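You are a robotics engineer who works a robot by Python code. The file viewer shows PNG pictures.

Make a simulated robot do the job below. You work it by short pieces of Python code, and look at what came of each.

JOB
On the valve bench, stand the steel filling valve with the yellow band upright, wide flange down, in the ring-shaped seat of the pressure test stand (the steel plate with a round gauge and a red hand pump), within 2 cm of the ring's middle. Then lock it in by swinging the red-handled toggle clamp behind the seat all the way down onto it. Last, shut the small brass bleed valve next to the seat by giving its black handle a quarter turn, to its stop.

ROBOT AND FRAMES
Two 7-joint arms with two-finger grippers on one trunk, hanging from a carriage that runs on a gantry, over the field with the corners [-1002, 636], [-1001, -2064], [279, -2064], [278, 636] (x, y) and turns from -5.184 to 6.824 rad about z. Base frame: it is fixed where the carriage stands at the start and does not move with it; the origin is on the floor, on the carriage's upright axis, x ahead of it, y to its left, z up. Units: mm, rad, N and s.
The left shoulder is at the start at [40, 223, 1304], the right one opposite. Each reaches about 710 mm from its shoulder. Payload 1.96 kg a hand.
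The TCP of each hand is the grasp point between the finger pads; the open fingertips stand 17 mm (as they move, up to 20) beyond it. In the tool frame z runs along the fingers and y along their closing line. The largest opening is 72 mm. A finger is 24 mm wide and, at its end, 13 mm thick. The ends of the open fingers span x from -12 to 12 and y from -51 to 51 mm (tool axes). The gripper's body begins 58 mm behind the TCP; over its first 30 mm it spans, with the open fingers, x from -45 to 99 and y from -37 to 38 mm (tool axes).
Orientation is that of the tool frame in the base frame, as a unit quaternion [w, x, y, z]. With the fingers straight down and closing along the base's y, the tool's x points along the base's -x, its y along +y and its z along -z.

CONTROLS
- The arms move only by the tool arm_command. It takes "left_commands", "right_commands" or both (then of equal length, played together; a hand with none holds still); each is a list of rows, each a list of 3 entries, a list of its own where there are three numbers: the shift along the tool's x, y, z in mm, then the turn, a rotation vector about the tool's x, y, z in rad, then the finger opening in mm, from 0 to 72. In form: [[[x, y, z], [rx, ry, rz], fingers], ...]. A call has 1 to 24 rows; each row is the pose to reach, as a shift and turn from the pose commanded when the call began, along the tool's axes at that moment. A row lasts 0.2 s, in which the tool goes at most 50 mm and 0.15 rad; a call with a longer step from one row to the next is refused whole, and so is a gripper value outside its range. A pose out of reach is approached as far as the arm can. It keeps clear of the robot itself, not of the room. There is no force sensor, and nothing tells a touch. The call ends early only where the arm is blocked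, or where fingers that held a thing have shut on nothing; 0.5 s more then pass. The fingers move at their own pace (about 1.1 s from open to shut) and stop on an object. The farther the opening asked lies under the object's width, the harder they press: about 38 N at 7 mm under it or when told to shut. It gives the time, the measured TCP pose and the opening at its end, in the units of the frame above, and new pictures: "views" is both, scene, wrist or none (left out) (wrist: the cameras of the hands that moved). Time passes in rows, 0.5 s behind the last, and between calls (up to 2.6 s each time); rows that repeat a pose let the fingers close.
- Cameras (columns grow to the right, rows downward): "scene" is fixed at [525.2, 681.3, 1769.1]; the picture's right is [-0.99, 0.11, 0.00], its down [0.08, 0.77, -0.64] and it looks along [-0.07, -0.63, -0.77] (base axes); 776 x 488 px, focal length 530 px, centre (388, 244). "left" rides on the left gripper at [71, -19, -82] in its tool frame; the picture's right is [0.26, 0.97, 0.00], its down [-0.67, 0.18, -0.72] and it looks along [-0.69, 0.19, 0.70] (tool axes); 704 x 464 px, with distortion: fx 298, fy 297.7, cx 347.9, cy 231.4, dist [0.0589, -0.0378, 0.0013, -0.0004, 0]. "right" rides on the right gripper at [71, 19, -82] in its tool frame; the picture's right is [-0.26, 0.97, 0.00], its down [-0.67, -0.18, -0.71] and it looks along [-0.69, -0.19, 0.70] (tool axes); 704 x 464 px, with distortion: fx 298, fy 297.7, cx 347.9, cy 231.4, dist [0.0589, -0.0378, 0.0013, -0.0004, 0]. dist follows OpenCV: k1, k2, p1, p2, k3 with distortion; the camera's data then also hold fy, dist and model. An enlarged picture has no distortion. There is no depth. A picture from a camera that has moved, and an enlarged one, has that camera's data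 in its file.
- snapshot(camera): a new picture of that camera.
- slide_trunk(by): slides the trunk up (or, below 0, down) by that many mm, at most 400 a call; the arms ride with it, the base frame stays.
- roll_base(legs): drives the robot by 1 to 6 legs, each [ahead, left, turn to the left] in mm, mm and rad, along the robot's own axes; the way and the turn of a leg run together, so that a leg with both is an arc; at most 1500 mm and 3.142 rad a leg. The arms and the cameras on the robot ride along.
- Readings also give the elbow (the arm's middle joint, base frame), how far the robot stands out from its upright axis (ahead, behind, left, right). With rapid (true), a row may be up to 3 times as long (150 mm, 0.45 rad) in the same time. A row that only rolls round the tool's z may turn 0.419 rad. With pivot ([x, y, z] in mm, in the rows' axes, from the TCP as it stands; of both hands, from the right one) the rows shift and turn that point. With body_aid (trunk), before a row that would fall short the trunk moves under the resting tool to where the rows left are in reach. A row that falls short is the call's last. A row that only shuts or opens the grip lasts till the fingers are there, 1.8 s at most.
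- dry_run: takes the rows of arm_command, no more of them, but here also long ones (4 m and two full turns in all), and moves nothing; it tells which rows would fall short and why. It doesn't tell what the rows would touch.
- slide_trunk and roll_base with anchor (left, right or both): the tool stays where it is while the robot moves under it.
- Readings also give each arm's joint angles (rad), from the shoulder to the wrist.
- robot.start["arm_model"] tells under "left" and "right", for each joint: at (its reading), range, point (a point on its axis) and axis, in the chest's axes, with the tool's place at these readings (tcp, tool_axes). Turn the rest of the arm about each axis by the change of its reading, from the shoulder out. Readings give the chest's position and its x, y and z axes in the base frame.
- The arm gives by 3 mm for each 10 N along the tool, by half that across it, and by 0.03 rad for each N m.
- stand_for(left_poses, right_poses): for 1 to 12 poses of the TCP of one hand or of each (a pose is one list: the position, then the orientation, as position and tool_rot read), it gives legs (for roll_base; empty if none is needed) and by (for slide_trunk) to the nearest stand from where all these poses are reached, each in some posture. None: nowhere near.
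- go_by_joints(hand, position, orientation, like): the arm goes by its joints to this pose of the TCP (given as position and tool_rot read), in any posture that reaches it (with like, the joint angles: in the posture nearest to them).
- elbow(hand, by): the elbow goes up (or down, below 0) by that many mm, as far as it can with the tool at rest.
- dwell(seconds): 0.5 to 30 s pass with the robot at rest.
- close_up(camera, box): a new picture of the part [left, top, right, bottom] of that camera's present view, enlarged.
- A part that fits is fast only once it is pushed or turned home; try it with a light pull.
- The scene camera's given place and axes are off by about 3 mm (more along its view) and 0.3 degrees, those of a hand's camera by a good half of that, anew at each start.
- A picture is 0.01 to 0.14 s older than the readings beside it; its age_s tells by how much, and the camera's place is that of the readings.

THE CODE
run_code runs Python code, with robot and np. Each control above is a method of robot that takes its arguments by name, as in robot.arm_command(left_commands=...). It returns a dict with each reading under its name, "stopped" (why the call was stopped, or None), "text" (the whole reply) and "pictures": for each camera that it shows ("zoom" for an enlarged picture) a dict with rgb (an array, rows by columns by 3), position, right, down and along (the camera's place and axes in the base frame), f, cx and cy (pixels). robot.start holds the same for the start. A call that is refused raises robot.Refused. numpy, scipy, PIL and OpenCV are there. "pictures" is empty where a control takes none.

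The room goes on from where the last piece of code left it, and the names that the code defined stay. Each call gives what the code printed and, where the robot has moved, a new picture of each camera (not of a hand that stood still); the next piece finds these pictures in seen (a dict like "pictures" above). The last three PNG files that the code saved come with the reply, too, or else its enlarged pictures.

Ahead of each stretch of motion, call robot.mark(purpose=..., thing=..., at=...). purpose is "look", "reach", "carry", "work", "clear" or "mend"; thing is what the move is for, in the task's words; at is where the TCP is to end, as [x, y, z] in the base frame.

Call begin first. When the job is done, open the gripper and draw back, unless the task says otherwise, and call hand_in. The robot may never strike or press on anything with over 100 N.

Request:
begin()

```text
The code runs in /workdir/runs/start0.
t: 0.0
left_position: [376.3, 344.2, 1340.7]
left_tool_rot: [0.0, 0.0, 1.0, 0.0]
left_gripper_width: 72.2
left_joint angles: [2.85, -0.002, -0.585, 1.536, -0.663, -1.309, 0.08]
left_elbow: [138.4, 239.5, 1548.5]
right_position: [254.4, -2.5, 1353.2]
right_tool_rot: [0.0, -0.001, 1.0, 0.0]
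right_gripper_width: 72.0
right_joint angles: [2.944, 0.047, 1.122, 1.724, 0.792, -1.292, 0.339]
right_elbow: [103.2, -211.0, 1559.1]
trunk travel left (down, up): [-627.0, 213.0]
robot x, y, heading: [-1.7, -1.6, -0.002]
stands out: [421.0, 94.0, 396.0, 285.0]
chest position: [-0.3, -0.0, 1304.7]
chest axes: [[1.0, 0.0, 0.0], [0.0, 1.0, 0.0], [0.0, 0.0, 1.0]]
at 0 s; pictures: scene, right, left
```

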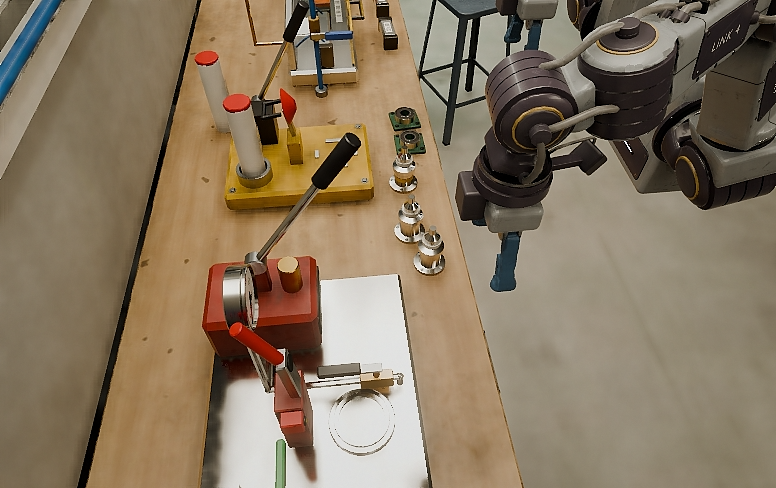

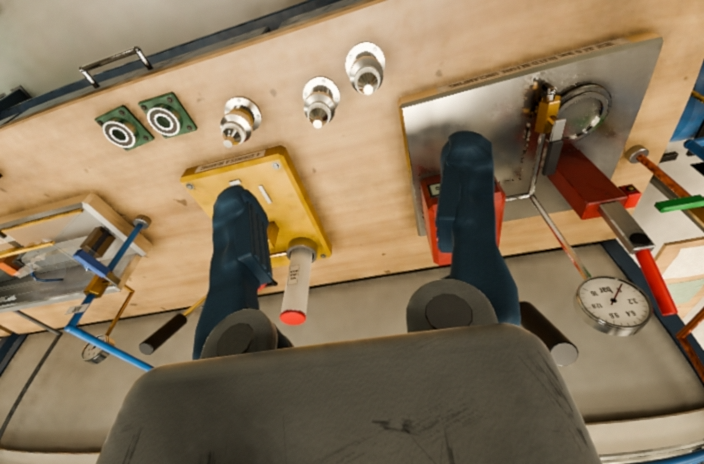

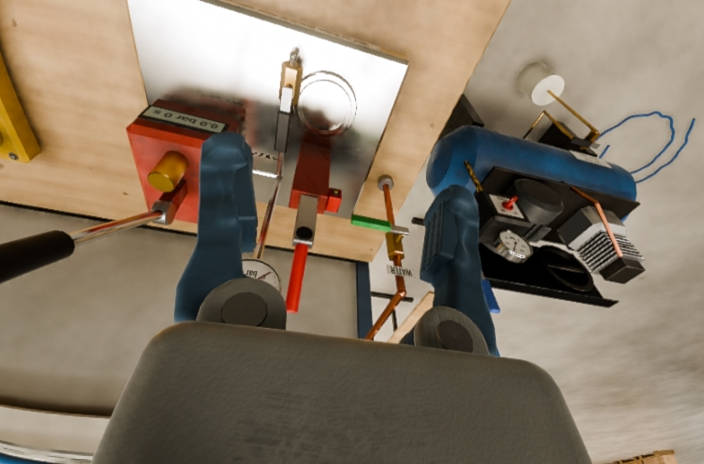

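```python
from PIL import Image
import cv2, json
print(robot.start.keys())
print(robot.start['arm_model'])
for k,p in robot.start['pictures'].items():
    print(k,{a:(b if a!='rgb' else b.shape) for a,b in p.items()})
Z={}
def zoom(cam,box,name):
    r=robot.close_up(camera=cam,box=box)
    p=r['pictures']['zoom']; Z[name]=p
    Image.fromarray(p['rgb']).save(name+'.png')
    print(name,{a:(b if a!='rgb' else b.shape) for a,b in p.items()})
    return p
zoom('scene',[360,140,480,290],'sv')
zoom('scene',[210,310,430,488],'ss')
zoom('right',[200,30,400,160],'rv')
```

```text
dict_keys(['stopped', 'text', 't', 'left_position', 'left_tool_rot', 'left_gripper_width', 'left_joint angles', 'left_elbow', 'right_position', 'right_tool_rot', 'right_gripper_width', 'right_joint angles', 'right_elbow', 'trunk travel left (down, up)', 'robot x, y, heading', 'stands out', 'chest position', 'chest axes', 'pictures', 'arm_model'])
{'left': {'at': [2.85012, -0.00122, -0.58469, 1.53519, -0.66253, -1.3083, 0.08098], 'range': [[-1.15192, 2.96706], [-0.40143, 2.56563], [-2.56563, 2.56563], [0.03491, 2.51327], [-1.46608, 1.46608], [-2.00713, 2.00713], [-3.00197, 3.00197]], 'point': [[40.0, 157.9, 0.0], [40.0, 222.7, 0.0], [62.5, 222.6, 74.9], [137.0, 237.7, 243.0], [309.2, 349.6, 228.1], [376.0, 344.2, 210.1], [376.0, 344.2, 155.1]], 'axis': [[0.0, -1.0, 0.0], [-0.9578, 0.0, 0.2873], [-0.2873, 0.0012, -0.9578], [-0.5284, 0.8339, 0.1595], [0.2586, -0.0209, 0.9658], [-0.0808, -0.9967, 0.0001], [0.0, 0.0001, 1.0]], 'slides': [False, False, False, False, False, False, False], 'tcp': [376.0, 344.2, 37.1], 'tool_axes': [[-1.0, -0.0001, 0.0], [-0.0001, 1.0, -0.0001], [0.0, -0.0001, -1.0]]}, 'right': {'at': [2.94454, 0.0473, 1.12137, 1.72456, 0.7929, -1.29207, 0.33877], 'range': [[-1.15192, 2.96706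], [-0.40143, 2.56563], [-2.56563, 2.56563], [0.03491, 2.51327], [-1.46608, 1.46608], [-2.00713, 2.00713], [-3.00197, 3.00197]], 'point': [[40.0, -157.9, 0.0], [40.0, -222.7, 0.0], [55.3, -226.4, 76.6], [103.0, -210.0, 254.1], [191.7, -24.6, 241.4], [254.6, -2.4, 222.3], [254.6, -2.4, 167.3]], 'axis': [[0.0, -1.0, 0.0], [0.9806, 0.0, -0.1958], [0.1956, -0.0473, 0.9795], [-0.8793, 0.4339, 0.1965], [-0.2598, -0.091, -0.9614], [0.3326, -0.9431, -0.0006], [-0.0004, 0.0005, -1.0]], 'slides': [False, False, False, False, False, False, False], 'tcp': [254.5, -2.4, 49.3], 'tool_axes': [[-1.0, -0.0003, 0.0004], [-0.0003, 1.0, 0.0005], [-0.0004, 0.0005, -1.0]]}}
scene {'position': array([ 525.2,  681.3, 1769.1]), 'right': array([-0.9944,  0.1059,  0.    ]), 'down': array([ 0.0817,  0.7677, -0.6355]), 'along': array([-0.0673, -0.632 , -0.7721]), 'f': 530.1, 'cx': 388.0, 'cy': 244.0, 'age_s': 0.036, 'rgb': (488, 776, 3)}
right {'position': array([ 184.3,   16.3, 1434.4]), 'right': array([ 0.2612,  0.9653, -0.0018]), 'down': array([ 0.6753, -0.1814,  0.7148]), 'along': array([ 0.6898, -0.1879, -0.6993]), 'f': 298.0, 'cx': 347.9, 'cy': 231.4, 'fy': 297.7, 'dist': array([ 0.0589, -0.0378,  0.0013, -0.0004,  0.    ]), 'model': 'radial', 'age_s': 0.026, 'rgb': (464, 704, 3)}
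left {'position': array([ 304.1,  324.6, 1423.3]), 'right': array([-2.613e-01,  9.653e-01,  5.000e-04]), 'down': array([0.6741, 0.1821, 0.7158]), 'along': array([ 0.6909,  0.1874, -0.6982]), 'f': 298.0, 'cx': 347.9, 'cy': 231.4, 'fy': 297.7, 'dist': array([ 0.0589, -0.0378,  0.0013, -0.0004,  0.    ]), 'model': 'radial', 'age_s': 0.023, 'rgb': (464, 704, 3)}
sv {'position': array([ 525.2,  681.3, 1769.1]), 'right': array([-0.9944,  0.1059,  0.    ]), 'down': array([ 0.0817,  0.7677, -0.6355]), 'along': array([-0.0673, -0.632 , -0.7721]), 'f': 1724.6, 'cx': 283.9, 'cy': 338.3, 'age_s': 0.036, 'rgb': (488, 776, 3)}
ss {'position': array([ 525.2,  681.3, 1769.1]), 'right': array([-0.9944,  0.1059,  0.    ]), 'down': array([ 0.0817,  0.7677, -0.6355]), 'along': array([-0.0673, -0.632 , -0.7721]), 'f': 1453.3, 'cx': 574.4, 'cy': -180.9, 'age_s': 0.036, 'rgb': (488, 776, 3)}
rv {'position': array([ 184.3,   16.3, 1434.4]), 'right': array([ 0.2612,  0.9653, -0.0018]), 'down': array([ 0.6753, -0.1814,  0.7148]), 'along': array([ 0.6898, -0.1879, -0.6993]), 'f': 1060.5, 'cx': 519.1, 'cy': 708.9, 'age_s': 0.026, 'rgb': (461, 704, 3)}
at 0 s; pictures: sv.png, ss.png, rv.png
```

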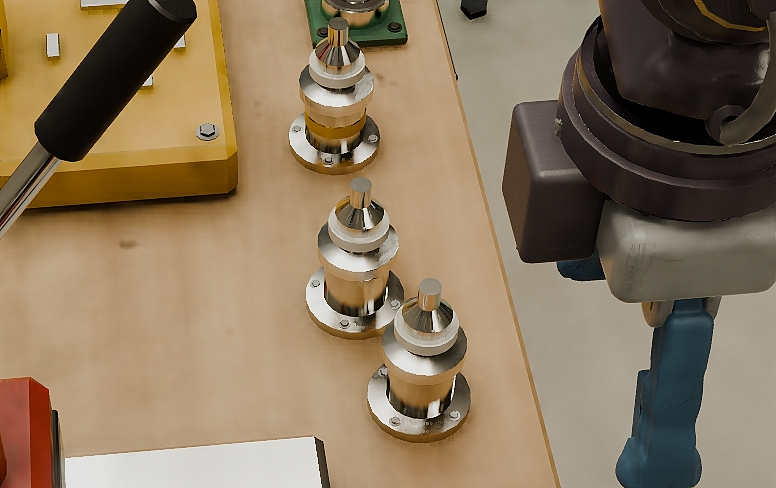

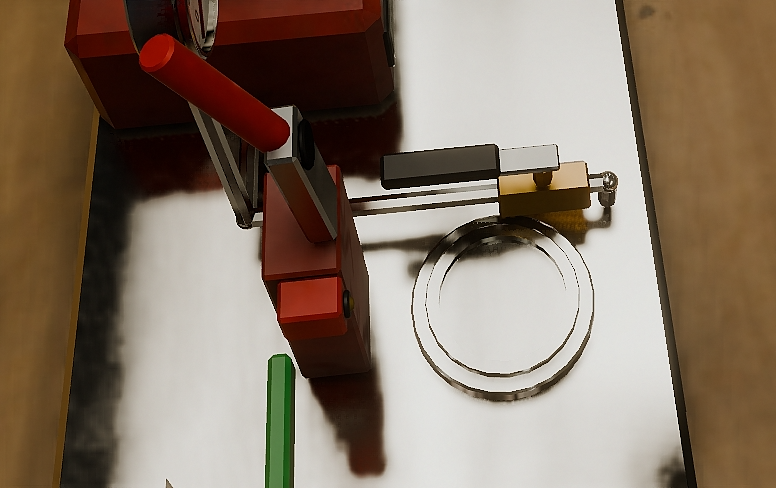

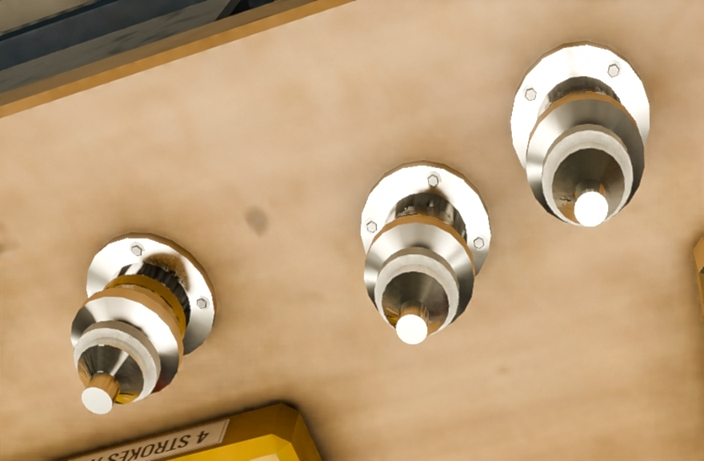

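```python
zoom('scene',[370,140,440,200],'sv2')
zoom('right',[205,90,275,155],'rv2')
zoom('left',[240,30,400,180],'ls')
```

```text
sv2 {'position': array([ 525.2,  681.3, 1769.1]), 'right': array([-0.9944,  0.1059,  0.    ]), 'down': array([ 0.0817,  0.7677, -0.6355]), 'along': array([-0.0673, -0.632 , -0.7721]), 'f': 4311.5, 'cx': 249.7, 'cy': 845.9, 'age_s': 0.036, 'rgb': (488, 776, 3)}
rv2 {'position': array([ 184.3,   16.3, 1434.4]), 'right': array([ 0.2612,  0.9653, -0.0018]), 'down': array([ 0.6753, -0.1814,  0.7148]), 'along': array([ 0.6898, -0.1879, -0.6993]), 'f': 2133.5, 'cx': 1114.1, 'cy': 1001.5, 'age_s': 0.026, 'rgb': (461, 704, 3)}
ls {'position': array([ 304.1,  324.6, 1423.3]), 'right': array([-2.613e-01,  9.653e-01,  5.000e-04]), 'down': array([0.6741, 0.1821, 0.7158]), 'along': array([ 0.6909,  0.1874, -0.6982]), 'f': 932.7, 'cx': 438.1, 'cy': 620.7, 'age_s': 0.023, 'rgb': (461, 704, 3)}
at 0 s; pictures: sv2.png, rv2.png, ls.png
```

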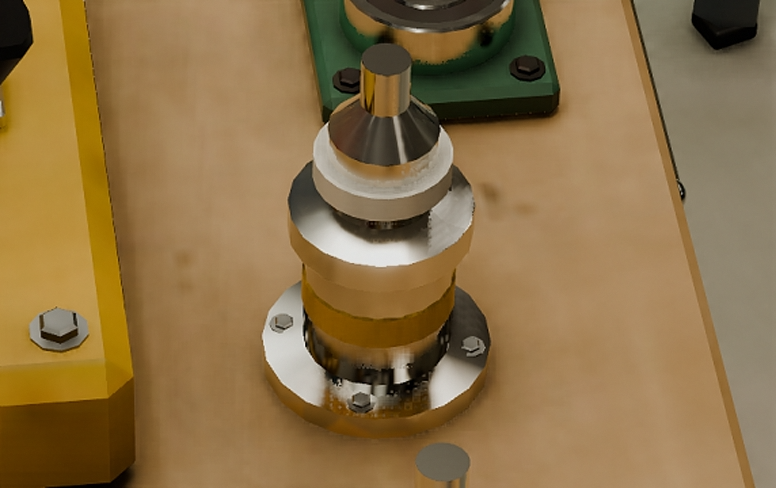

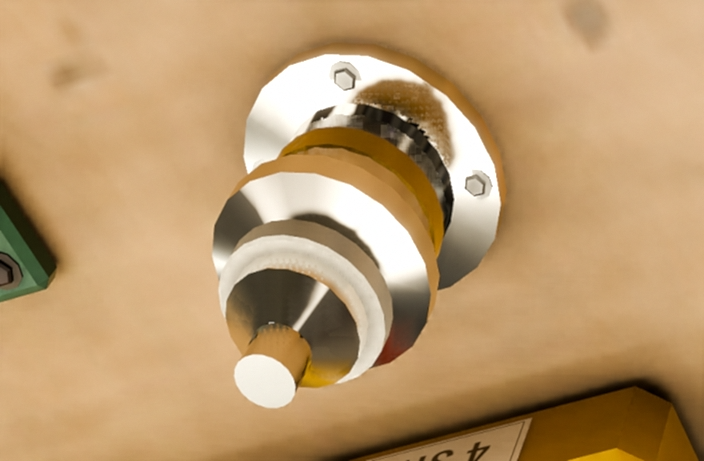

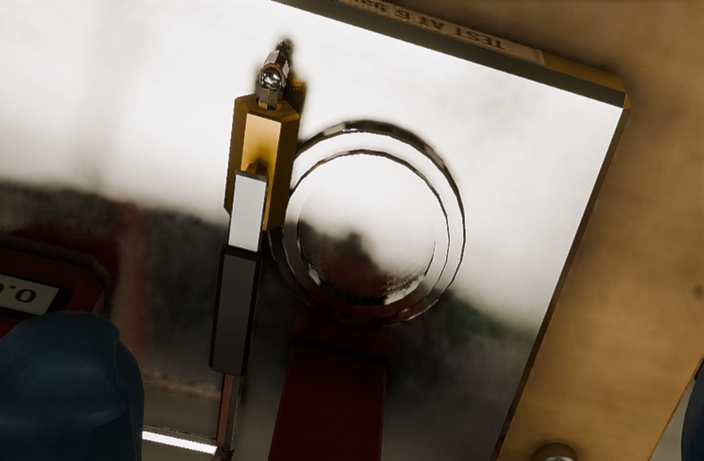

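```python
zoom('left',[230,130,400,330],'lc')
zoom('right',[500,60,640,190],'rs')
zoom('right',[530,130,704,330],'rc')
```

```text
lc {'position': array([ 304.1,  324.6, 1423.3]), 'right': array([-2.613e-01,  9.653e-01,  5.000e-04]), 'down': array([0.6741, 0.1821, 0.7158]), 'along': array([ 0.6909,  0.1874, -0.6982]), 'f': 690.4, 'cx': 427.1, 'cy': 233.7, 'age_s': 0.023, 'rgb': (461, 704, 3)}
rs {'position': array([ 184.3,   16.3, 1434.4]), 'right': array([ 0.2612,  0.9653, -0.0018]), 'down': array([ 0.6753, -0.1814,  0.7148]), 'along': array([ 0.6898, -0.1879, -0.6993]), 'f': 1062.3, 'cx': -429.1, 'cy': 606.3, 'age_s': 0.026, 'rgb': (461, 704, 3)}
rc {'position': array([ 184.3,   16.3, 1434.4]), 'right': array([ 0.2612,  0.9653, -0.0018]), 'down': array([ 0.6753, -0.1814,  0.7148]), 'along': array([ 0.6898, -0.1879, -0.6993]), 'f': 685.8, 'cx': -201.2, 'cy': 235.3, 'age_s': 0.026, 'rgb': (461, 704, 3)}
at 0 s; pictures: lc.png, rs.png, rc.png
```

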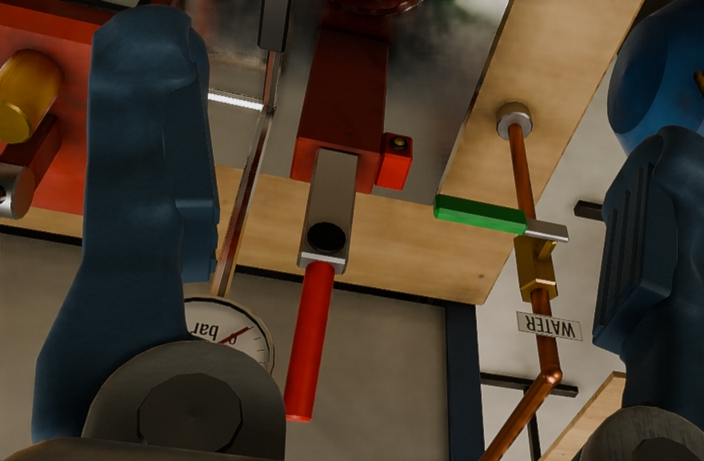

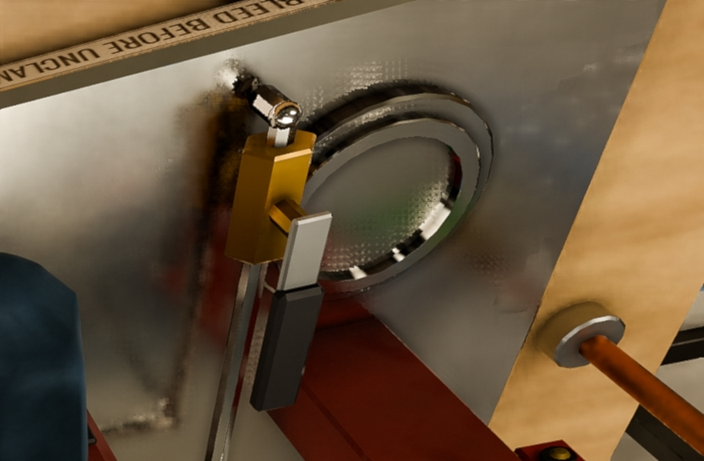

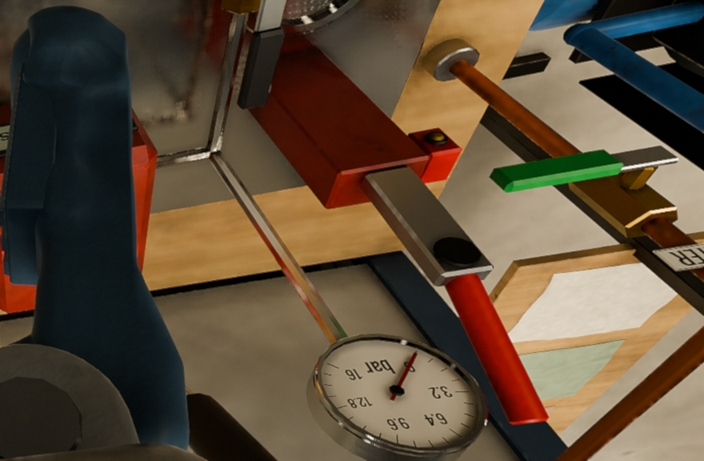

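```python
def ray(p,u,v):
    if isinstance(p,str): p=Z[p]
    if 'dist' in p:
        K=np.array([[p['f'],0,p['cx']],[0,p['fy'],p['cy']],[0,0,1]])
        x,y=cv2.undistortPoints(np.array([[[u,v]]],float),K,np.array(p['dist']))[0,0]
    else:
        x=(u-p['cx'])/p['f']; y=(v-p['cy'])/p['f']
    d=x*np.array(p['right'])+y*np.array(p['down'])+np.array(p['along'])
    return np.array(p['position'],float), d/np.linalg.norm(d)
def tri(*obs):
    A=np.zeros((3,3));b=np.zeros(3);R=[]
    for o in obs:
        c,d=ray(*o);M=np.eye(3)-np.outer(d,d);A+=M;b+=M@c;R.append((c,M))
    X=np.linalg.solve(A,b)
    return X.round(1),[round(float(np.linalg.norm(M@(X-c))),1) for c,M in R]
def onz(p,u,v,z):
    c,d=ray(p,u,v);return (c+d*(z-c[2])/d[2]).round(1)
def proj(p,X):
    if isinstance(p,str): p=Z[p]
    X=np.atleast_2d(X)-np.array(p['position'])
    x=X@np.array(p['right']);y=X@np.array(p['down']);z=X@np.array(p['along'])
    x=x/z;y=y/z
    if 'dist' in p:
        k1,k2,p1,p2,k3=p['dist'];r2=x*x+y*y;s=1+k1*r2+k2*r2**2+k3*r2**3
        x,y=x*s+2*p1*x*y+p2*(r2+2*x*x),y*s+p1*(r2+2*y*y)+2*p2*x*y
        return np.c_[x*p['f']+p['cx'],y*p['fy']+p['cy']]
    return np.c_[x*p['f']+p['cx'],y*p['f']+p['cy']]
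print('valve top',tri(('sv2',386,59),('rv2',265,381)))
print('bolt',tri(('sv2',473,344),('rv2',344,78)), tri(('sv2',361,400),('rv2',476,185)))
print('valve2 top',tri(('sv',361,184),('rv',411,329)))
print('valve3 top',tri(('sv',430,286),('rv',591,209)))
print('ring',tri(('ss',503,301),('ls',366,230),('rs',373,198)))
print('handle tip',tri(('ss',157,53),('lc',297,418),('rc',529,421)))
print('pad',tri(('ss',307,143),('lc',326,237),('rc',456,251)))
print('handle base',tri(('ss',277,133),('lc',320,265),('rc',464,280)))
print('bleed steel end',tri(('ss',557,145),('ls',237,172),('rs',294,220)),tri(('ss',559,167),('ls',267,178),('rs',331,213)))
print('bleed tip',tri(('ss',384,155),('ls',213,369),('rs',260,409)),tri(('ss',384,181),('ls',243,375),('rs',295,403)))
print('elbow ball',tri(('ss',610,180),('ls',271,78),('rs',286,114)))
S=robot.start['pictures']
print('plate corner',tri((S['scene'],398,275),(S['right'],402,108)))
print('plate corner2',tri((S['left'],408,64),(S['right'],662,41)))
```

```text
valve top (array([ 385.7, -251.8,  970.2]), [2.4, 2.4])
bolt (array([ 357.6, -244.4,  864.2]), [2.2, 2.2]) (array([ 393.7, -224.7,  863.5]), [2.4, 2.4])
valve2 top (array([390.8, -92.7, 971.1]), [2.5, 2.5])
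valve3 top (array([360.3,  -1.5, 971.4]), [2.4, 2.4])
ring (array([528.8, 345.6, 903.4]), [4.2, 2.3, 4.3])
handle tip (array([ 668.1,  346.3, 1222.7]), [2.1, 0.3, 2.3])
pad (array([ 617.2,  345.2, 1126.4]), [2.5, 0.5, 2.7])
handle base (array([ 629.3,  345.3, 1140.4]), [2.4, 1.5, 2.5])
bleed steel end (array([490.6, 277. , 964.5]), [2.4, 0.4, 2.2]) (array([490.3, 291.6, 965.3]), [2.8, 1.4, 2.2])
bleed tip (array([593.9, 276.9, 972.2]), [2.7, 0.4, 2.6]) (array([594.1, 293.4, 972.1]), [2.8, 1.1, 2.5])
elbow ball (array([458.6, 284.3, 925.7]), [2.1, 0.6, 2.1])
plate corner (array([436.1,  48.5, 892.4]), [1.4, 1.4])
plate corner2 (array([433. , 459.7, 891.4]), [0.3, 0.3])
at 0 s; pictures: none, as the robot has not moved
```

```python
zoom('scene',[220,315,330,455],'sc2')
zoom('scene',[300,350,420,460],'sb2')
zoom('right',[545,135,665,265],'rc2')
```

```text
sc2 {'position': array([ 525.2,  681.3, 1769.1]), 'right': array([-0.9944,  0.1059,  0.    ]), 'down': array([ 0.0817,  0.7677, -0.6355]), 'along': array([-0.0673, -0.632 , -0.7721]), 'f': 1847.8, 'cx': 781.9, 'cy': -247.5, 'age_s': 0.036, 'rgb': (488, 776, 3)}
sb2 {'position': array([ 525.2,  681.3, 1769.1]), 'right': array([-0.9944,  0.1059,  0.    ]), 'down': array([ 0.0817,  0.7677, -0.6355]), 'along': array([-0.0673, -0.632 , -0.7721]), 'f': 2351.7, 'cx': 512.2, 'cy': -470.3, 'age_s': 0.036, 'rgb': (488, 776, 3)}
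rc2 {'position': array([ 184.3,   16.3, 1434.4]), 'right': array([ 0.2612,  0.9653, -0.0018]), 'down': array([ 0.6753, -0.1814,  0.7148]), 'along': array([ 0.6898, -0.1879, -0.6993]), 'f': 1069.0, 'cx': -556.1, 'cy': 342.7, 'age_s': 0.026, 'rgb': (461, 704, 3)}
at 0 s; pictures: sc2.png, sb2.png, rc2.png
```

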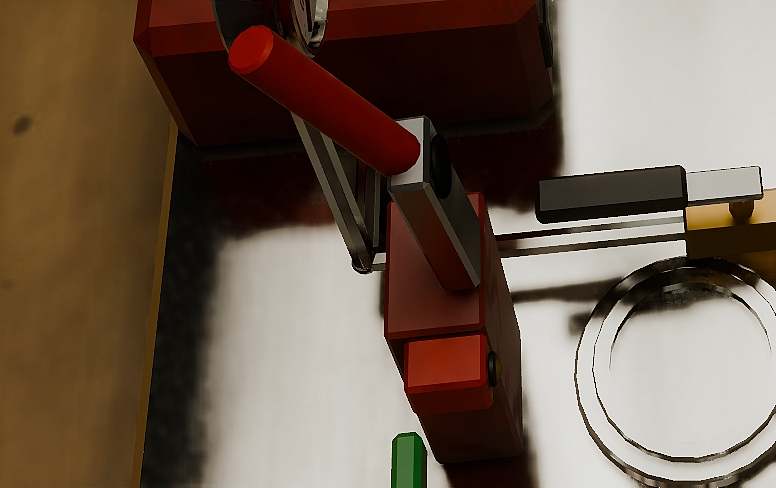

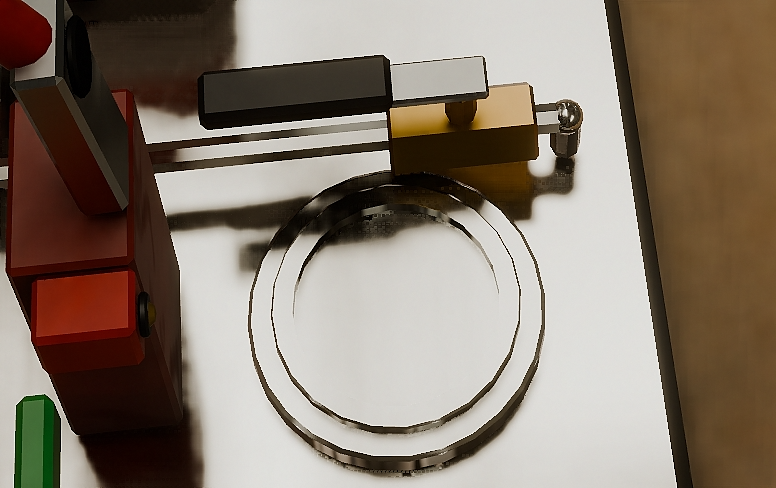

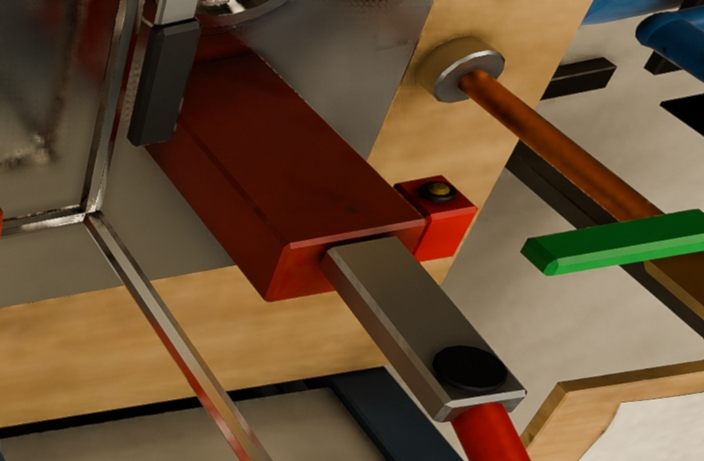

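```python
zoom('left',[275,165,355,260],'lc2')
zoom('left',[265,45,370,160],'lb2')
zoom('right',[400,20,680,130],'rlabel')
```

```text
lc2 {'position': array([ 304.1,  324.6, 1423.3]), 'right': array([-2.613e-01,  9.653e-01,  5.000e-04]), 'down': array([0.6741, 0.1821, 0.7158]), 'along': array([ 0.6909,  0.1874, -0.6982]), 'f': 1446.5, 'cx': 511.2, 'cy': 321.8, 'age_s': 0.023, 'rgb': (461, 704, 3)}
lb2 {'position': array([ 304.1,  324.6, 1423.3]), 'right': array([-2.613e-01,  9.653e-01,  5.000e-04]), 'down': array([0.6741, 0.1821, 0.7158]), 'along': array([ 0.6909,  0.1874, -0.6982]), 'f': 1217.2, 'cx': 474.9, 'cy': 751.0, 'age_s': 0.023, 'rgb': (461, 704, 3)}
rlabel {'position': array([ 184.3,   16.3, 1434.4]), 'right': array([ 0.2612,  0.9653, -0.0018]), 'down': array([ 0.6753, -0.1814,  0.7148]), 'along': array([ 0.6898, -0.1879, -0.6993]), 'f': 727.3, 'cx': -125.1, 'cy': 617.0, 'age_s': 0.026, 'rgb': (461, 704, 3)}
at 0 s; pictures: lc2.png, lb2.png, rlabel.png
```

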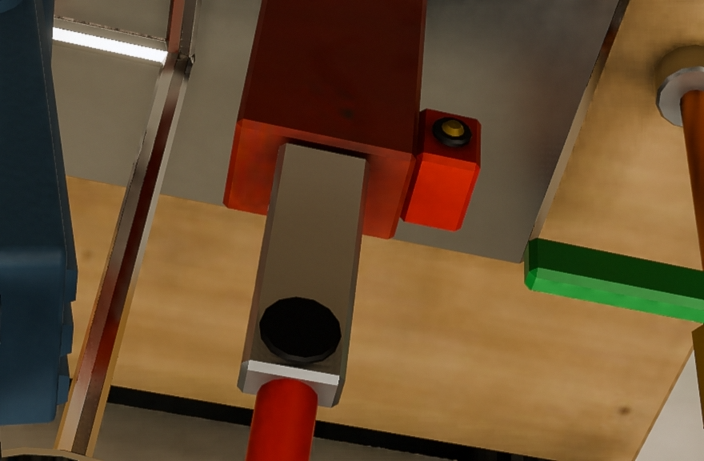

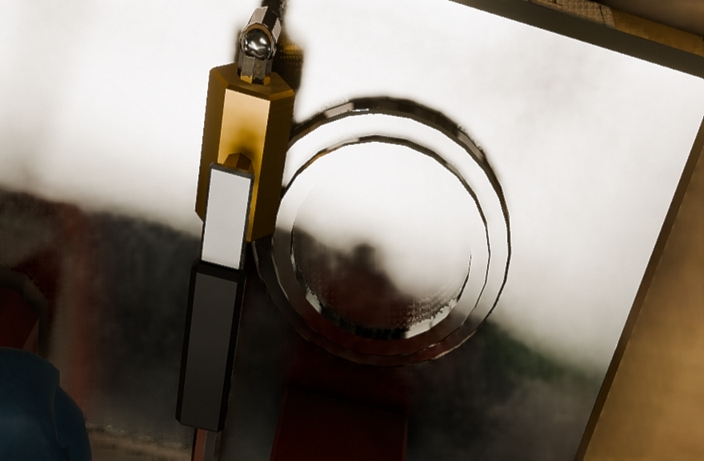

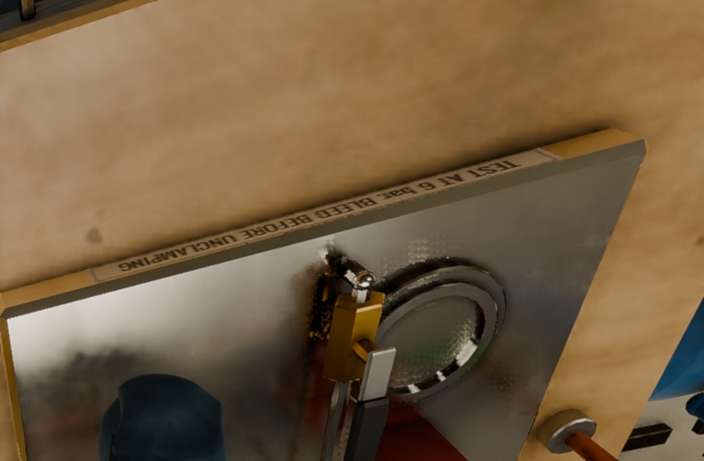

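```python
from scipy.optimize import least_squares
from scipy.spatial.transform import Rotation as Rot
Z['S0']=S['scene'];Z['L0']=S['left'];Z['R0']=S['right']
pts={
'vtop':[('sv2',386,59),('rv2',265,381)],
'bolt1':[('sv2',473,343),('rv2',344,79)],
'bolt2':[('sv2',361,399),('rv2',475,186)],
'v2':[('sv',361,184),('rv',411,329)],
'v3':[('sv',430,286),('rv',591,209)],
'htip':[('sc2',251,50),('lc',297,418),('rc',529,421)],
'pad':[('sc2',443,166),('lc2',300,326),('rc2',469,365)],
'bl1':[('sb2',486,57),('lb2',212,165),('rs',294,220)],
'bl2':[('sb2',488,93),('lb2',253,174),('rs',331,213)],
'ball':[('sb2',569,113),('lb2',258,43),('rs',286,114)],
'lamp':[('sb2',153,314),('lc2',452,127),('rc2',437,188)],
'postFR':[('sc2',482,193),('lc2',237,123),('rc2',288,246)],
'postFL':[('sc2',484,329),('lc2',414,155),('rc2',424,222)],
'postBR':[('sc2',389,203),('lc2',225,205),('rc2',267,301)],
'armbaseL':[('sc2',477,287),('lc2',366,157),('rc2',397,237)],
'armtopFR':[('sc2',426,117),('lc2',246,364),('rc2',450,403)],
'armtopFL':[('sc2',427,183),('lc2',342,380),('rc2',526,392)],
'pc1':[('S0',398,275),('R0',402,108)],
'pc2':[('ls',625,108),('rlabel',645,153)],
}
names=list(pts)
camid=lambda n:{'s':0,'l':1,'r':2}[n[0].lower()]
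def corr(p,c):
    q=dict(p);R=Rot.from_rotvec(c[3:]).as_matrix()
    q['position']=np.array(p['position'])+c[:3]
    for k in('right','down','along'):q[k]=R@np.array(p[k])
    return q
X0=np.array([tri(*pts[n])[0] for n in names])
sig=np.array([[3,3,3,.005,.005,.005],[2,2,2,.004,.004,.004],[2,2,2,.004,.004,.004]])
def res(x):
    C=x[:18].reshape(3,6)*sig;X=x[18:].reshape(-1,3);r=list(x[:18])
    for i,n in enumerate(names):
        for (z,u,v) in pts[n]:
            p=corr(Z[z],C[camid(z)])
            r+=list((proj(p,X[i])[0]-[u,v])/p['f']/(0.0007 if camid(z)==0 else 0.0012)/(2 if z[1]=='0' else 1))
    return np.array(r)
sol=least_squares(res,np.r_[np.zeros(18),X0.ravel()])
C=sol.x[:18].reshape(3,6)*sig;print(C.round(4),np.abs(sol.fun[18:]).max())
for n,X in zip(names,sol.x[18:].reshape(-1,3)):print(n,X.round(1))
Zraw=dict(Z)
for k in list(Z):Z[k]=corr(Zraw[k],C[camid(k)])
```

```text
[[-1.3267e+00  1.0207e+00 -2.2197e+00  0.0000e+00 -3.0000e-04 -2.9000e-03]
 [ 1.8470e-01  6.2050e-01 -6.8930e-01  2.6000e-03 -1.7000e-03  8.0000e-04]
 [ 4.0490e-01 -1.0741e+00  1.6758e+00  1.5000e-03  1.0000e-03 -1.2000e-03]] 1.8230852138849245
vtop [ 383.5 -250.6  970.5]
bolt1 [ 355.7 -243.6  864.2]
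bolt2 [ 391.8 -224.1  863.4]
v2 [389.3 -92.2 970.4]
v3 [ 3.591e+02 -9.000e-01  9.703e+02]
htip [ 667.3  346.9 1223.2]
pad [ 616.2  346.4 1126.5]
bl1 [490.2 278.5 965. ]
bl2 [490.  293.4 965.5]
ball [458.7 286.  925.9]
lamp [ 607.5  387.8 1028.9]
postFR [ 611.9  317.2 1044.8]
postFL [ 612.2  376.  1043. ]
postBR [ 650.5  317.7 1043.8]
armbaseL [ 613.2  360.9 1049.1]
armtopFR [ 620.7  332.8 1140.8]
armtopFL [ 620.2  360.3 1141. ]
pc1 [435.1  49.1 891.7]
pc2 [436.3 463.2 891.2]
at 0 s; pictures: none, as the robot has not moved
```

```python
def fitcirc(obs,x0,fix=None):
    def r(x):
        x=x.copy()
        if fix:
            for k,v in fix.items():x[k]=v
        out=[]
        for (n,u,v) in obs:
            c,d=ray(n,u,v);P=c+d*(x[2]-c[2])/d[2]
            out.append(np.hypot(*(P[:2]-x[:2]))-x[3])
        return out
    s=least_squares(r,np.array(x0,float));return s.x.round(1),np.round(s.fun,1)
print('ring outer',fitcirc([('sb2',249,325),('sb2',543,315),('sb2',397,457),('sb2',400,171),('sb2',283,410),('lb2',380,111),('lb2',509,240),('lb2',380,366),('lb2',470,335),('rs',493,150),('rs',420,94)],[528,346,903,50]))
print('ring inner',fitcirc([('sb2',272,315),('sb2',520,305),('sb2',397,433),('sb2',400,184),('lb2',375,136),('lb2',490,240),('lb2',380,341),('lb2',272,240),('rs',478,155),('rs',415,113),('rs',350,280)],[528,346,903,50]))
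print('flange top',fitcirc([('sv2',263,340),('sv2',490,338),('sv2',376,418),('sv2',300,396),('sv2',455,395),('rv2',245,140),('rv2',345,54),('rv2',500,200),('rv2',275,75),('rv2',470,272)],[384,-250,862,35]))
print('collar top',fitcirc([('sv2',288,205),('sv2',474,205),('sv2',380,266),('sv2',320,250),('sv2',445,248),('rv2',213,245),('rv2',300,172),('rv2',429,290),('rv2',395,218),('rv2',400,355)],[384,-250,920,28]))
print('white top',fitcirc([('sv2',313,152),('sv2',453,152),('sv2',383,200),('rv2',219,290),('rv2',290,235),('rv2',386,320),('rv2',350,378)],[384,-250,940,20]))
# valve profile along the near edge in sv2
for lab,r_,v in [('flange top',36,418),('flange bot',36,437),('collar top',28,266),('collar bot',28,292),('band top',24,319),('band bot',24,347),('body bot',23.5,385),('white top',21,200),('white bot',21,221)]:
    c,d=ray('sv2',379,v);ax=np.array([383.5,-250.6]);h=np.linalg.norm(ax-c[:2])-r_;print(lab,(c+d*h/np.linalg.norm(d[:2])).round(1))
print('body dia',(456-302)/4311.5*np.dot(np.array([383.5,-250.6,890])-Z['sv2']['position'],Z['sv2']['along']))
print('pump handle tip',tri(('S0',352,140),('R0',566,354)))
print('pump handle grip base',tri(('S0',320,183),('L0',72,243)))
print('pump pivot',tri(('S0',255,262),('L0',160,214)))
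print('pump cap',tri(('S0',288,264),('L0',160,182)))
print('gauge centre',tri(('rc',397,390),('lc',218,345)))
print('green tip',tri(('sc2',407,436),('lc2',530,268),('rc2',536,256)))
print('green steel end',tri(('lc',568,235),('rc',674,154)))
print('water pipe base',tri(('lc',515,125),('rc',457,66)))
print('bleed tip',tri(('sb2',204,73),('lb2',181,420),('rs',260,409)),tri(('sb2',205,116),('lb2',220,428),('rs',295,403)))
print('bleed black start',tri(('sb2',385,57),('lb2',198,274),('rs',286,297)),tri(('sb2',386,96),('lb2',238,282),('rs',322,290)))
print('bleed stem base',tri(('sb2',461,113),('lb2',238,164),('rs',279,210)))
print('pump box top front corners',tri(('S0',316,258),('L0',127,128)),tri(('S0',316,258),('R0',428,207)))
print('white tube',tri(('S0',236,102),('R0',292,318)))
```

```text
ring outer (array([530.5, 346.5, 904.9,  54.8]), array([ 0.4, -0.4, -0.8, -0.4,  0.1, -0.1, -0.1,  0.1, -0. ,  0.4,  0.9]))
ring inner (array([529.1, 346.2, 906. ,  45.9]), array([ 2. , -1.5,  0.4,  2.3, -1.8,  0.5, -2.4,  0.5,  2.2, -0.1, -2.1]))
flange top (array([ 383.6, -251.3,  861.8,   34.2]), array([ 0. , -0. ,  0.1, -0. , -0.5, -0.2,  0.2,  0.2,  0.3, -0.1]))
collar top (array([ 383.7, -251.2,  916.2,   27. ]), array([-0.1,  0.2,  0.1,  0.1, -0.2, -0. , -0. , -0.1, -0. ,  0. ]))
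white top (array([ 383.6, -250.7,  935.7,   20.2]), array([-0.1,  0.1,  0.1,  0.2, -0.3,  0.1, -0.1]))
flange top [ 387.6 -214.8  864.2]
flange bot [ 387.4 -214.8  856.3]
collar top [ 387.8 -222.9  917.4]
collar bot [ 387.5 -222.9  907.3]
band top [ 386.7 -226.8  892.8]
band bot [ 386.4 -226.8  881.5]
body bot [ 386.  -227.2  865.5]
white top [ 387.3 -229.9  936.3]
white bot [ 387.1 -229.9  928.3]
body dia 45.58206116709744
pump handle tip (array([ 511.2,  136.8, 1318.9]), [0.7, 0.7])
pump handle grip base (array([ 560.1,  141. , 1245.5]), [4.3, 4.3])
pump pivot (array([ 683.5,  131.2, 1077.7]), [1.1, 1.1])
pump cap (array([ 631.2,  132.8, 1064.7]), [0.3, 0.3])
gauge centre (array([ 668. ,  294.2, 1187.4]), [4.5, 4.5])
green tip (array([ 638.6,  422.9, 1056.8]), [1.5, 1.4, 1.9])
green steel end (array([ 639.7,  528.5, 1057.8]), [0.4, 0.4])
water pipe base (array([680.3, 518. , 873.3]), [0.8, 0.8])
bleed tip (array([593.2, 278. , 972.6]), [0.9, 0.6, 0.4]) (array([593.3, 294.5, 972.5]), [0.6, 0.7, 0.3])
bleed black start (array([527.3, 278.5, 972.7]), [0.5, 1.3, 1.2]) (array([527.5, 293.9, 972.4]), [0.6, 0.4, 0.9])
bleed stem base (array([500.1, 285.7, 936.4]), [0.3, 0.7, 0.6])
pump box top front corners (array([ 590.4,   76. , 1007. ]), [2.5, 2.5]) (array([592.4,  66.4, 993.9]), [2.3, 2.3])
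white tube (array([ 734.2, -261.7, 1111.8]), [0.9, 0.9])
at 0 s; pictures: none, as the robot has not moved
```

```python
zoom('left',[160,110,520,360],'lf')
zoom('right',[180,110,540,360],'rf')
zoom('scene',[440,0,776,300],'sf')
```

```text
lf {'position': array([ 304.1,  324.6, 1423.3]), 'right': array([-2.613e-01,  9.653e-01,  5.000e-04]), 'down': array([0.6741, 0.1821, 0.7158]), 'along': array([ 0.6909,  0.1874, -0.6982]), 'f': 553.8, 'cx': 365.7, 'cy': 224.1, 'age_s': 0.023, 'rgb': (461, 704, 3)}
rf {'position': array([ 184.3,   16.3, 1434.4]), 'right': array([ 0.2612,  0.9653, -0.0018]), 'down': array([ 0.6753, -0.1814,  0.7148]), 'along': array([ 0.6898, -0.1879, -0.6993]), 'f': 553.8, 'cx': 330.0, 'cy': 224.1, 'age_s': 0.026, 'rgb': (461, 704, 3)}
sf {'position': array([ 525.2,  681.3, 1769.1]), 'right': array([-0.9944,  0.1059,  0.    ]), 'down': array([ 0.0817,  0.7677, -0.6355]), 'along': array([-0.0673, -0.632 , -0.7721]), 'f': 862.3, 'cx': 144.9, 'cy': 396.9, 'age_s': 0.036, 'rgb': (488, 776, 3)}
at 0 s; pictures: lf.png, rf.png, sf.png
```

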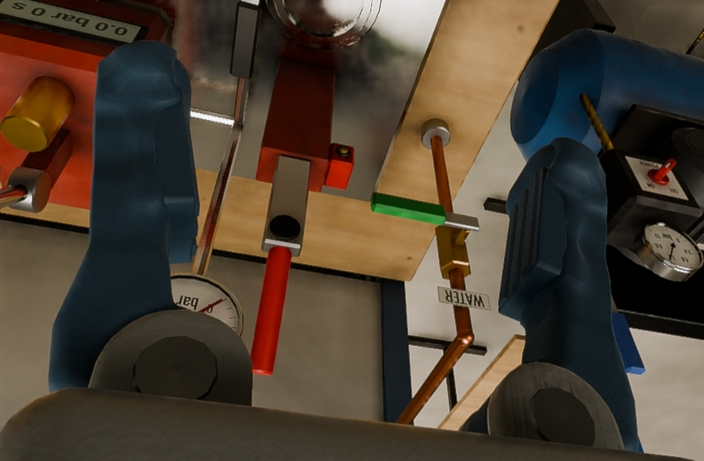

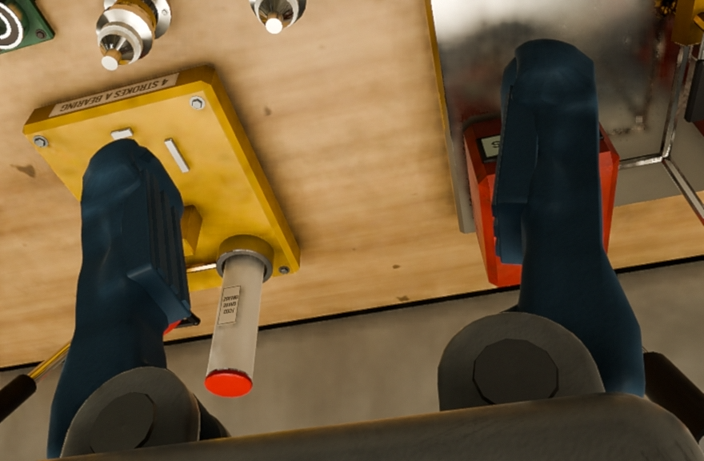

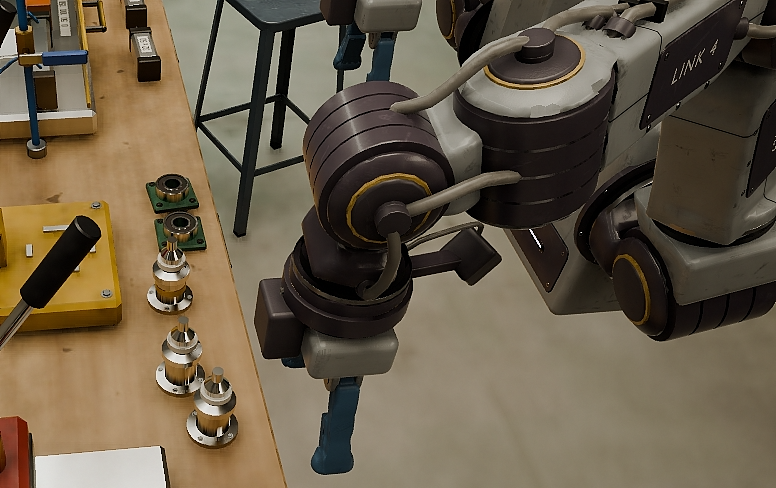

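```python
def onx(p,u,v,x):
    c,d=ray(p,u,v);return (c+d*(x-c[0])/d[0]).round(1)
def ony(p,u,v,y):
    c,d=ray(p,u,v);return (c+d*(y-c[1])/d[1]).round(1)
L0=np.array(robot.start['left_position'])
for uv in [(188,75),(198,200),(195,260),(140,42),(178,368),(540,170),(520,300),(560,140),(560,415)]:
    print(uv,(onx('lf',*uv,L0[0]-10)-L0).round(1))
print('bench edge',onz('S0',525,487,854),onz('S0',440,160,854),onz('S0',400,0,854))
print('bench back',onz('S0',85,487,854),onz('S0',200,0,854))
print('bench end',onz('L0',510,0,854),onz('L0',368,262,854))
zoom('scene',[205,250,300,350],'sg')
zoom('right',[565,260,670,345],'rg')
zoom('scene',[560,0,776,230],'st')
```

```text
(188, 75) [-10.  -37.6 -10.8]
(198, 200) [-10.  -29.1  21.3]
(195, 260) [-10.  -27.1  32.9]
(140, 42) [-10.  -48.3 -18.3]
(178, 368) [-10.  -25.6  49.2]
(540, 170) [-10.   34.6  -5.4]
(520, 300) [-10.   22.5  30.1]
(560, 140) [-10.   42.8 -18.4]
(560, 415) [-10.   24.4  48.8]
bench edge [277.3 466.1 854. ] [ 279.5 -327.5  854. ] [  276.2 -1187.9   854. ]
bench back [985.7 388.6 854. ] [  990.2 -1266.4   854. ]
bench end [322.1 584.5 854. ] [983.  574.8 854. ]
sg {'position': array([ 525.2,  681.3, 1769.1]), 'right': array([-0.9944,  0.1059,  0.    ]), 'down': array([ 0.0817,  0.7677, -0.6355]), 'along': array([-0.0673, -0.632 , -0.7721]), 'f': 2586.9, 'cx': 1049.2, 'cy': -29.3, 'age_s': 0.036, 'rgb': (488, 776, 3)}
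rg {'position': array([ 184.3,   16.3, 1434.4]), 'right': array([ 0.2612,  0.9653, -0.0018]), 'down': array([ 0.6753, -0.1814,  0.7148]), 'along': array([ 0.6898, -0.1879, -0.6993]), 'f': 1634.2, 'cx': -1102.3, 'cy': -152.1, 'age_s': 0.026, 'rgb': (461, 704, 3)}
st {'position': array([ 525.2,  681.3, 1769.1]), 'right': array([-0.9944,  0.1059,  0.    ]), 'down': array([ 0.0817,  0.7677, -0.6355]), 'along': array([-0.0673, -0.632 , -0.7721]), 'f': 1124.7, 'cx': -47.2, 'cy': 517.7, 'age_s': 0.036, 'rgb': (488, 776, 3)}
at 0 s; pictures: sg.png, rg.png, st.png
```

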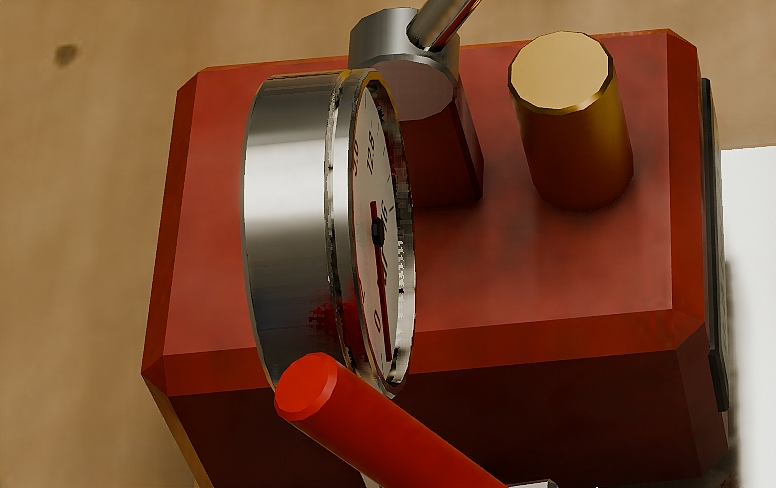

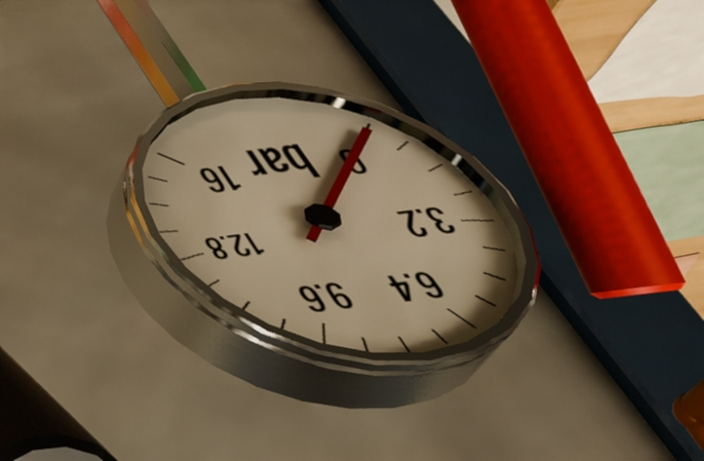

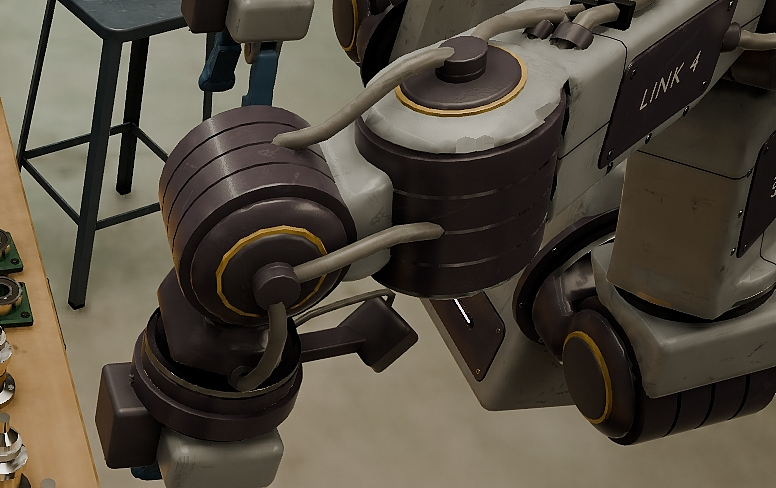

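```python
for k in ('sg','rg','st','lf','rf','sf'):
    Zraw[k]=Z[k];Z[k]=corr(Z[k],C[camid(k)])
print('gauge hub',tri(('sg',379,234),('rg',323,215)))
print('needle tip',tri(('sg',389,359),('rg',367,128),('lc',248,328)))
g=tri(('sg',379,234),('rg',323,215))[0]
for uv in [(540,270),(123,190),(280,82),(380,368)]:print(onx('rg',*uv,g[0]-1))
print(onx('lc',274,365,g[0]-1))
for uv in [(415,260),(349,180),(400,392),(366,68)]:print('sg',onx('sg',*uv,g[0]-1))
print('handle tip',tri(('sg',305,384),('rg',637,290),('lc',297,418)), 'dia',94/1634*np.dot(np.array([667,347,1223])-Z['rg']['position'],Z['rg']['along']), 63/1446.5*np.dot(np.array([632,347,1150])-Z['lc2']['position'],Z['lc2']['along']))
print('handle base',ony('rc2',477,416,346.5),ony('sc2',400,152,346.5))
print('arm back edge',ony('rc2',321,265,331.5),ony('rc2',437,420,331.5),'front edge',ony('rc2',329,252,331.5),ony('rc2',447,404,331.5))
print('arm +y edges',ony('sc2',448,290,361.5),ony('sc2',476,287,361.5),ony('sc2',391,193,361.5),ony('sc2',427,188,361.5))
print('pump box',tri(('sg',668,30),('L0',128,128)),onz('sg',672,310,1007),onz('sg',705,325,1000),onz('sg',733,455,893))
AM=robot.start['arm_model']
def fk(hand,q,st):
    m=AM[hand];P=np.array(m['point']+[m['tcp']],float);A=np.array(m['axis'],float);T=np.array(m['tool_axes'],float)
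    for i in range(7):
        R=Rot.from_rotvec(A[i]/np.linalg.norm(A[i])*(q[i]-m['at'][i])).as_matrix()
        P[i+1:]=(P[i+1:]-P[i])@R.T+P[i];A[i+1:]=A[i+1:]@R.T;T=T@R.T
    CA=np.array(st['chest axes']);return P@CA+np.array(st['chest position']),T@CA
st=robot.start
def q2R(q):return Rot.from_quat([q[1],q[2],q[3],q[0]])
def R2q(R):x,y,z,w=R.as_quat();return [float(w),float(x),float(y),float(z)]
DOWN=q2R([0,0,1,0])
def ori(yaw=0,tilt=0):  # tilt>0: fingers point forward; degrees
    return Rot.from_euler('z',yaw,degrees=True)*Rot.from_euler('y',-tilt,degrees=True)*DOWN
cmd={'p':np.array(st['right_position']),'R':q2R(st['right_tool_rot'])}
def rows_for(poses):
    return [[(cmd['R'].inv().apply(np.array(p,float)-cmd['p'])).round(2).tolist(),(cmd['R'].inv()*R).as_rotvec().round(4).tolist(),float(g)] for p,R,g in poses]
print(robot.dry_run(right_commands=rows_for([([383.6,-251,1040],DOWN,72),([383.6,-251,920],DOWN,72),([383.6,-251,1050],DOWN,72),([330,-200,1100],DOWN,72)]))['text'])
P=lambda p,R:list(map(float,p))+R2q(R)
print(robot.stand_for(right_poses=[P([530,346,958],DOWN),P([530,346,1090],DOWN),P([645,346,1178],ori(0,30)),P([470,346,1043],ori(0,45)),P([570,286,975],DOWN),P([500,216,975],ori(-90))])['text'])
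```

```text
gauge hub (array([ 658. ,  286.2, 1197. ]), [0.2, 0.2])
needle tip (array([ 658.7,  310.2, 1173.1]), [0.5, 0.5, 0.2])
[ 657.   323.1 1219.6]
[ 657.   244.  1182.6]
[ 657.   297.5 1155.5]
[ 657.   275.5 1240.2]
[ 657.   329.3 1197.4]
sg [ 657.   268.5 1157.6]
sg [ 657.   297.  1237.2]
sg [ 657.   316.3 1166.9]
sg [ 657.   255.  1228.5]
handle tip (array([ 667.2,  346.7, 1223.4]), [0.5, 0.4, 0.7]) dia 24.11424323809868 18.326168903274564
handle base [ 632.   346.5 1141.2] [ 630.3  346.5 1141.5]
arm back edge [ 622.7  331.5 1050.5] [ 631.   331.5 1140.9] front edge [ 613.   331.5 1051.9] [ 620.2  331.5 1141. ]
arm +y edges [ 625.2  361.5 1049.9] [ 613.9  361.5 1050. ] [ 633.6  361.5 1138.9] [ 620.3  361.5 1140. ]
pump box (array([601.5,  65.2, 994.3]), [1.5, 1.5]) [ 601.2  196.4 1007. ] [ 590.7  199.3 1000. ] [590.9 190.6 893. ]
every row is in reach
legs: [[150.0, 375.0, 0.0]]
by: 0.0
at 0 s; pictures: scene
```

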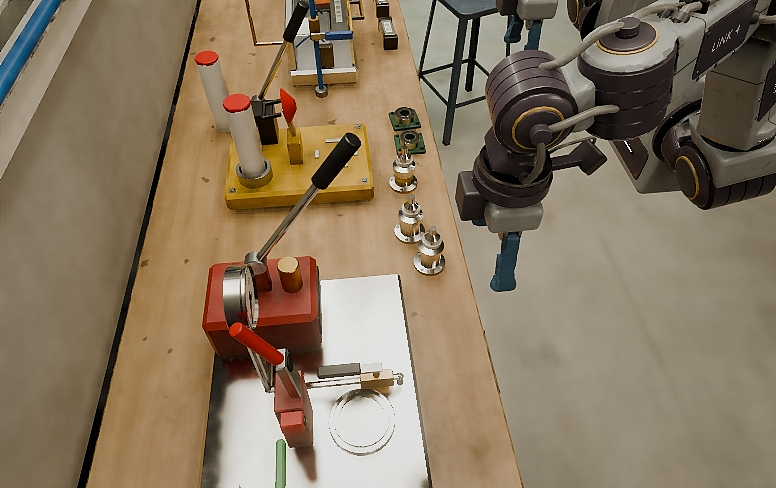

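```python
from scipy.spatial.transform import Slerp
from math import comb
cmd['g']=72.0
def bez(ctrl,t):
    n=len(ctrl)-1;return sum(comb(n,i)*np.outer((1-t)**(n-i)*t**i,np.array(c,float)) for i,c in enumerate(ctrl))
def prof(n,ramp=2):
    w=np.array([min(1,(i+1)/(ramp+1),(n-i)/(ramp+1)) for i in range(n)]);return np.cumsum(w)/w.sum()
def path(ctrl,R1=None,g1=None,step=42,rstep=0.13,start=None,rspan=(0,1),gspan=(0,1),nmin=2):
    p0,R0,g0=start or (cmd['p'],cmd['R'],cmd['g'])
    R1=R0 if R1 is None else R1;g1=g0 if g1 is None else g1
    B=bez([p0]+list(ctrl),np.linspace(0,1,400));s=np.r_[0,np.cumsum(np.linalg.norm(np.diff(B,axis=0),axis=1))]
    ang=(R0.inv()*R1).magnitude()/(rspan[1]-rspan[0]);n=nmin
    while True:
        u=prof(n);d=np.diff(np.r_[0,u]).max()
        if d*s[-1]<=step and d*ang<=rstep:break
        n+=1
    sl=Slerp([0,1],Rot.concatenate([R0,R1]));f=lambda a,sp:float(np.clip((a-sp[0])/(sp[1]-sp[0]),0,1))
    return [(np.array([np.interp(a*s[-1],s,B[:,k]) for k in range(3)]),sl(f(a,rspan)),g0+(g1-g0)*f(a,gspan)) for a in u]
def show(r):
    print({k:r[k] for k in ('stopped','t','right_position','right_tool_rot','right_gripper_width','right_joint angles','right_elbow','robot x, y, heading','chest position') if k in r})
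def go(poses,views=None):
    global st
    kw={'views':views} if views else {}
    r=robot.arm_command(right_commands=rows_for(poses),**kw);st=r;show(r)
    if r['stopped']:
        print(r['text']);cmd.update(p=np.array(r['right_position']),R=q2R(r['right_tool_rot']))
    else: cmd.update(p=np.array(poses[-1][0],float),R=poses[-1][1],g=poses[-1][2])
    return r
V=np.array([383.6,-251.0])
ps=path([[V[0]-20,V[1]+20,1230],[V[0],V[1],1120],[V[0],V[1],1010]],DOWN)
print(len(ps))
robot.mark(purpose='reach',thing='steel filling valve with the yellow band',at=[383.6,-251,920])
r=go(ps)
```

```text
14
{'stopped': None, 't': 3.4, 'right_position': [383.2, -247.8, 1010.6], 'right_tool_rot': [-0.001, -0.001, 1.0, 0.0], 'right_gripper_width': 72.0, 'right_joint angles': [2.086, 0.487, 0.464, 1.822, 0.665, -0.258, -0.377], 'right_elbow': [255.7, -335.5, 1395.1], 'robot x, y, heading': [-1.7, -1.6, -0.002], 'chest position': [-0.3, -0.0, 1304.3]}
at 3 s; pictures: scene, right
```

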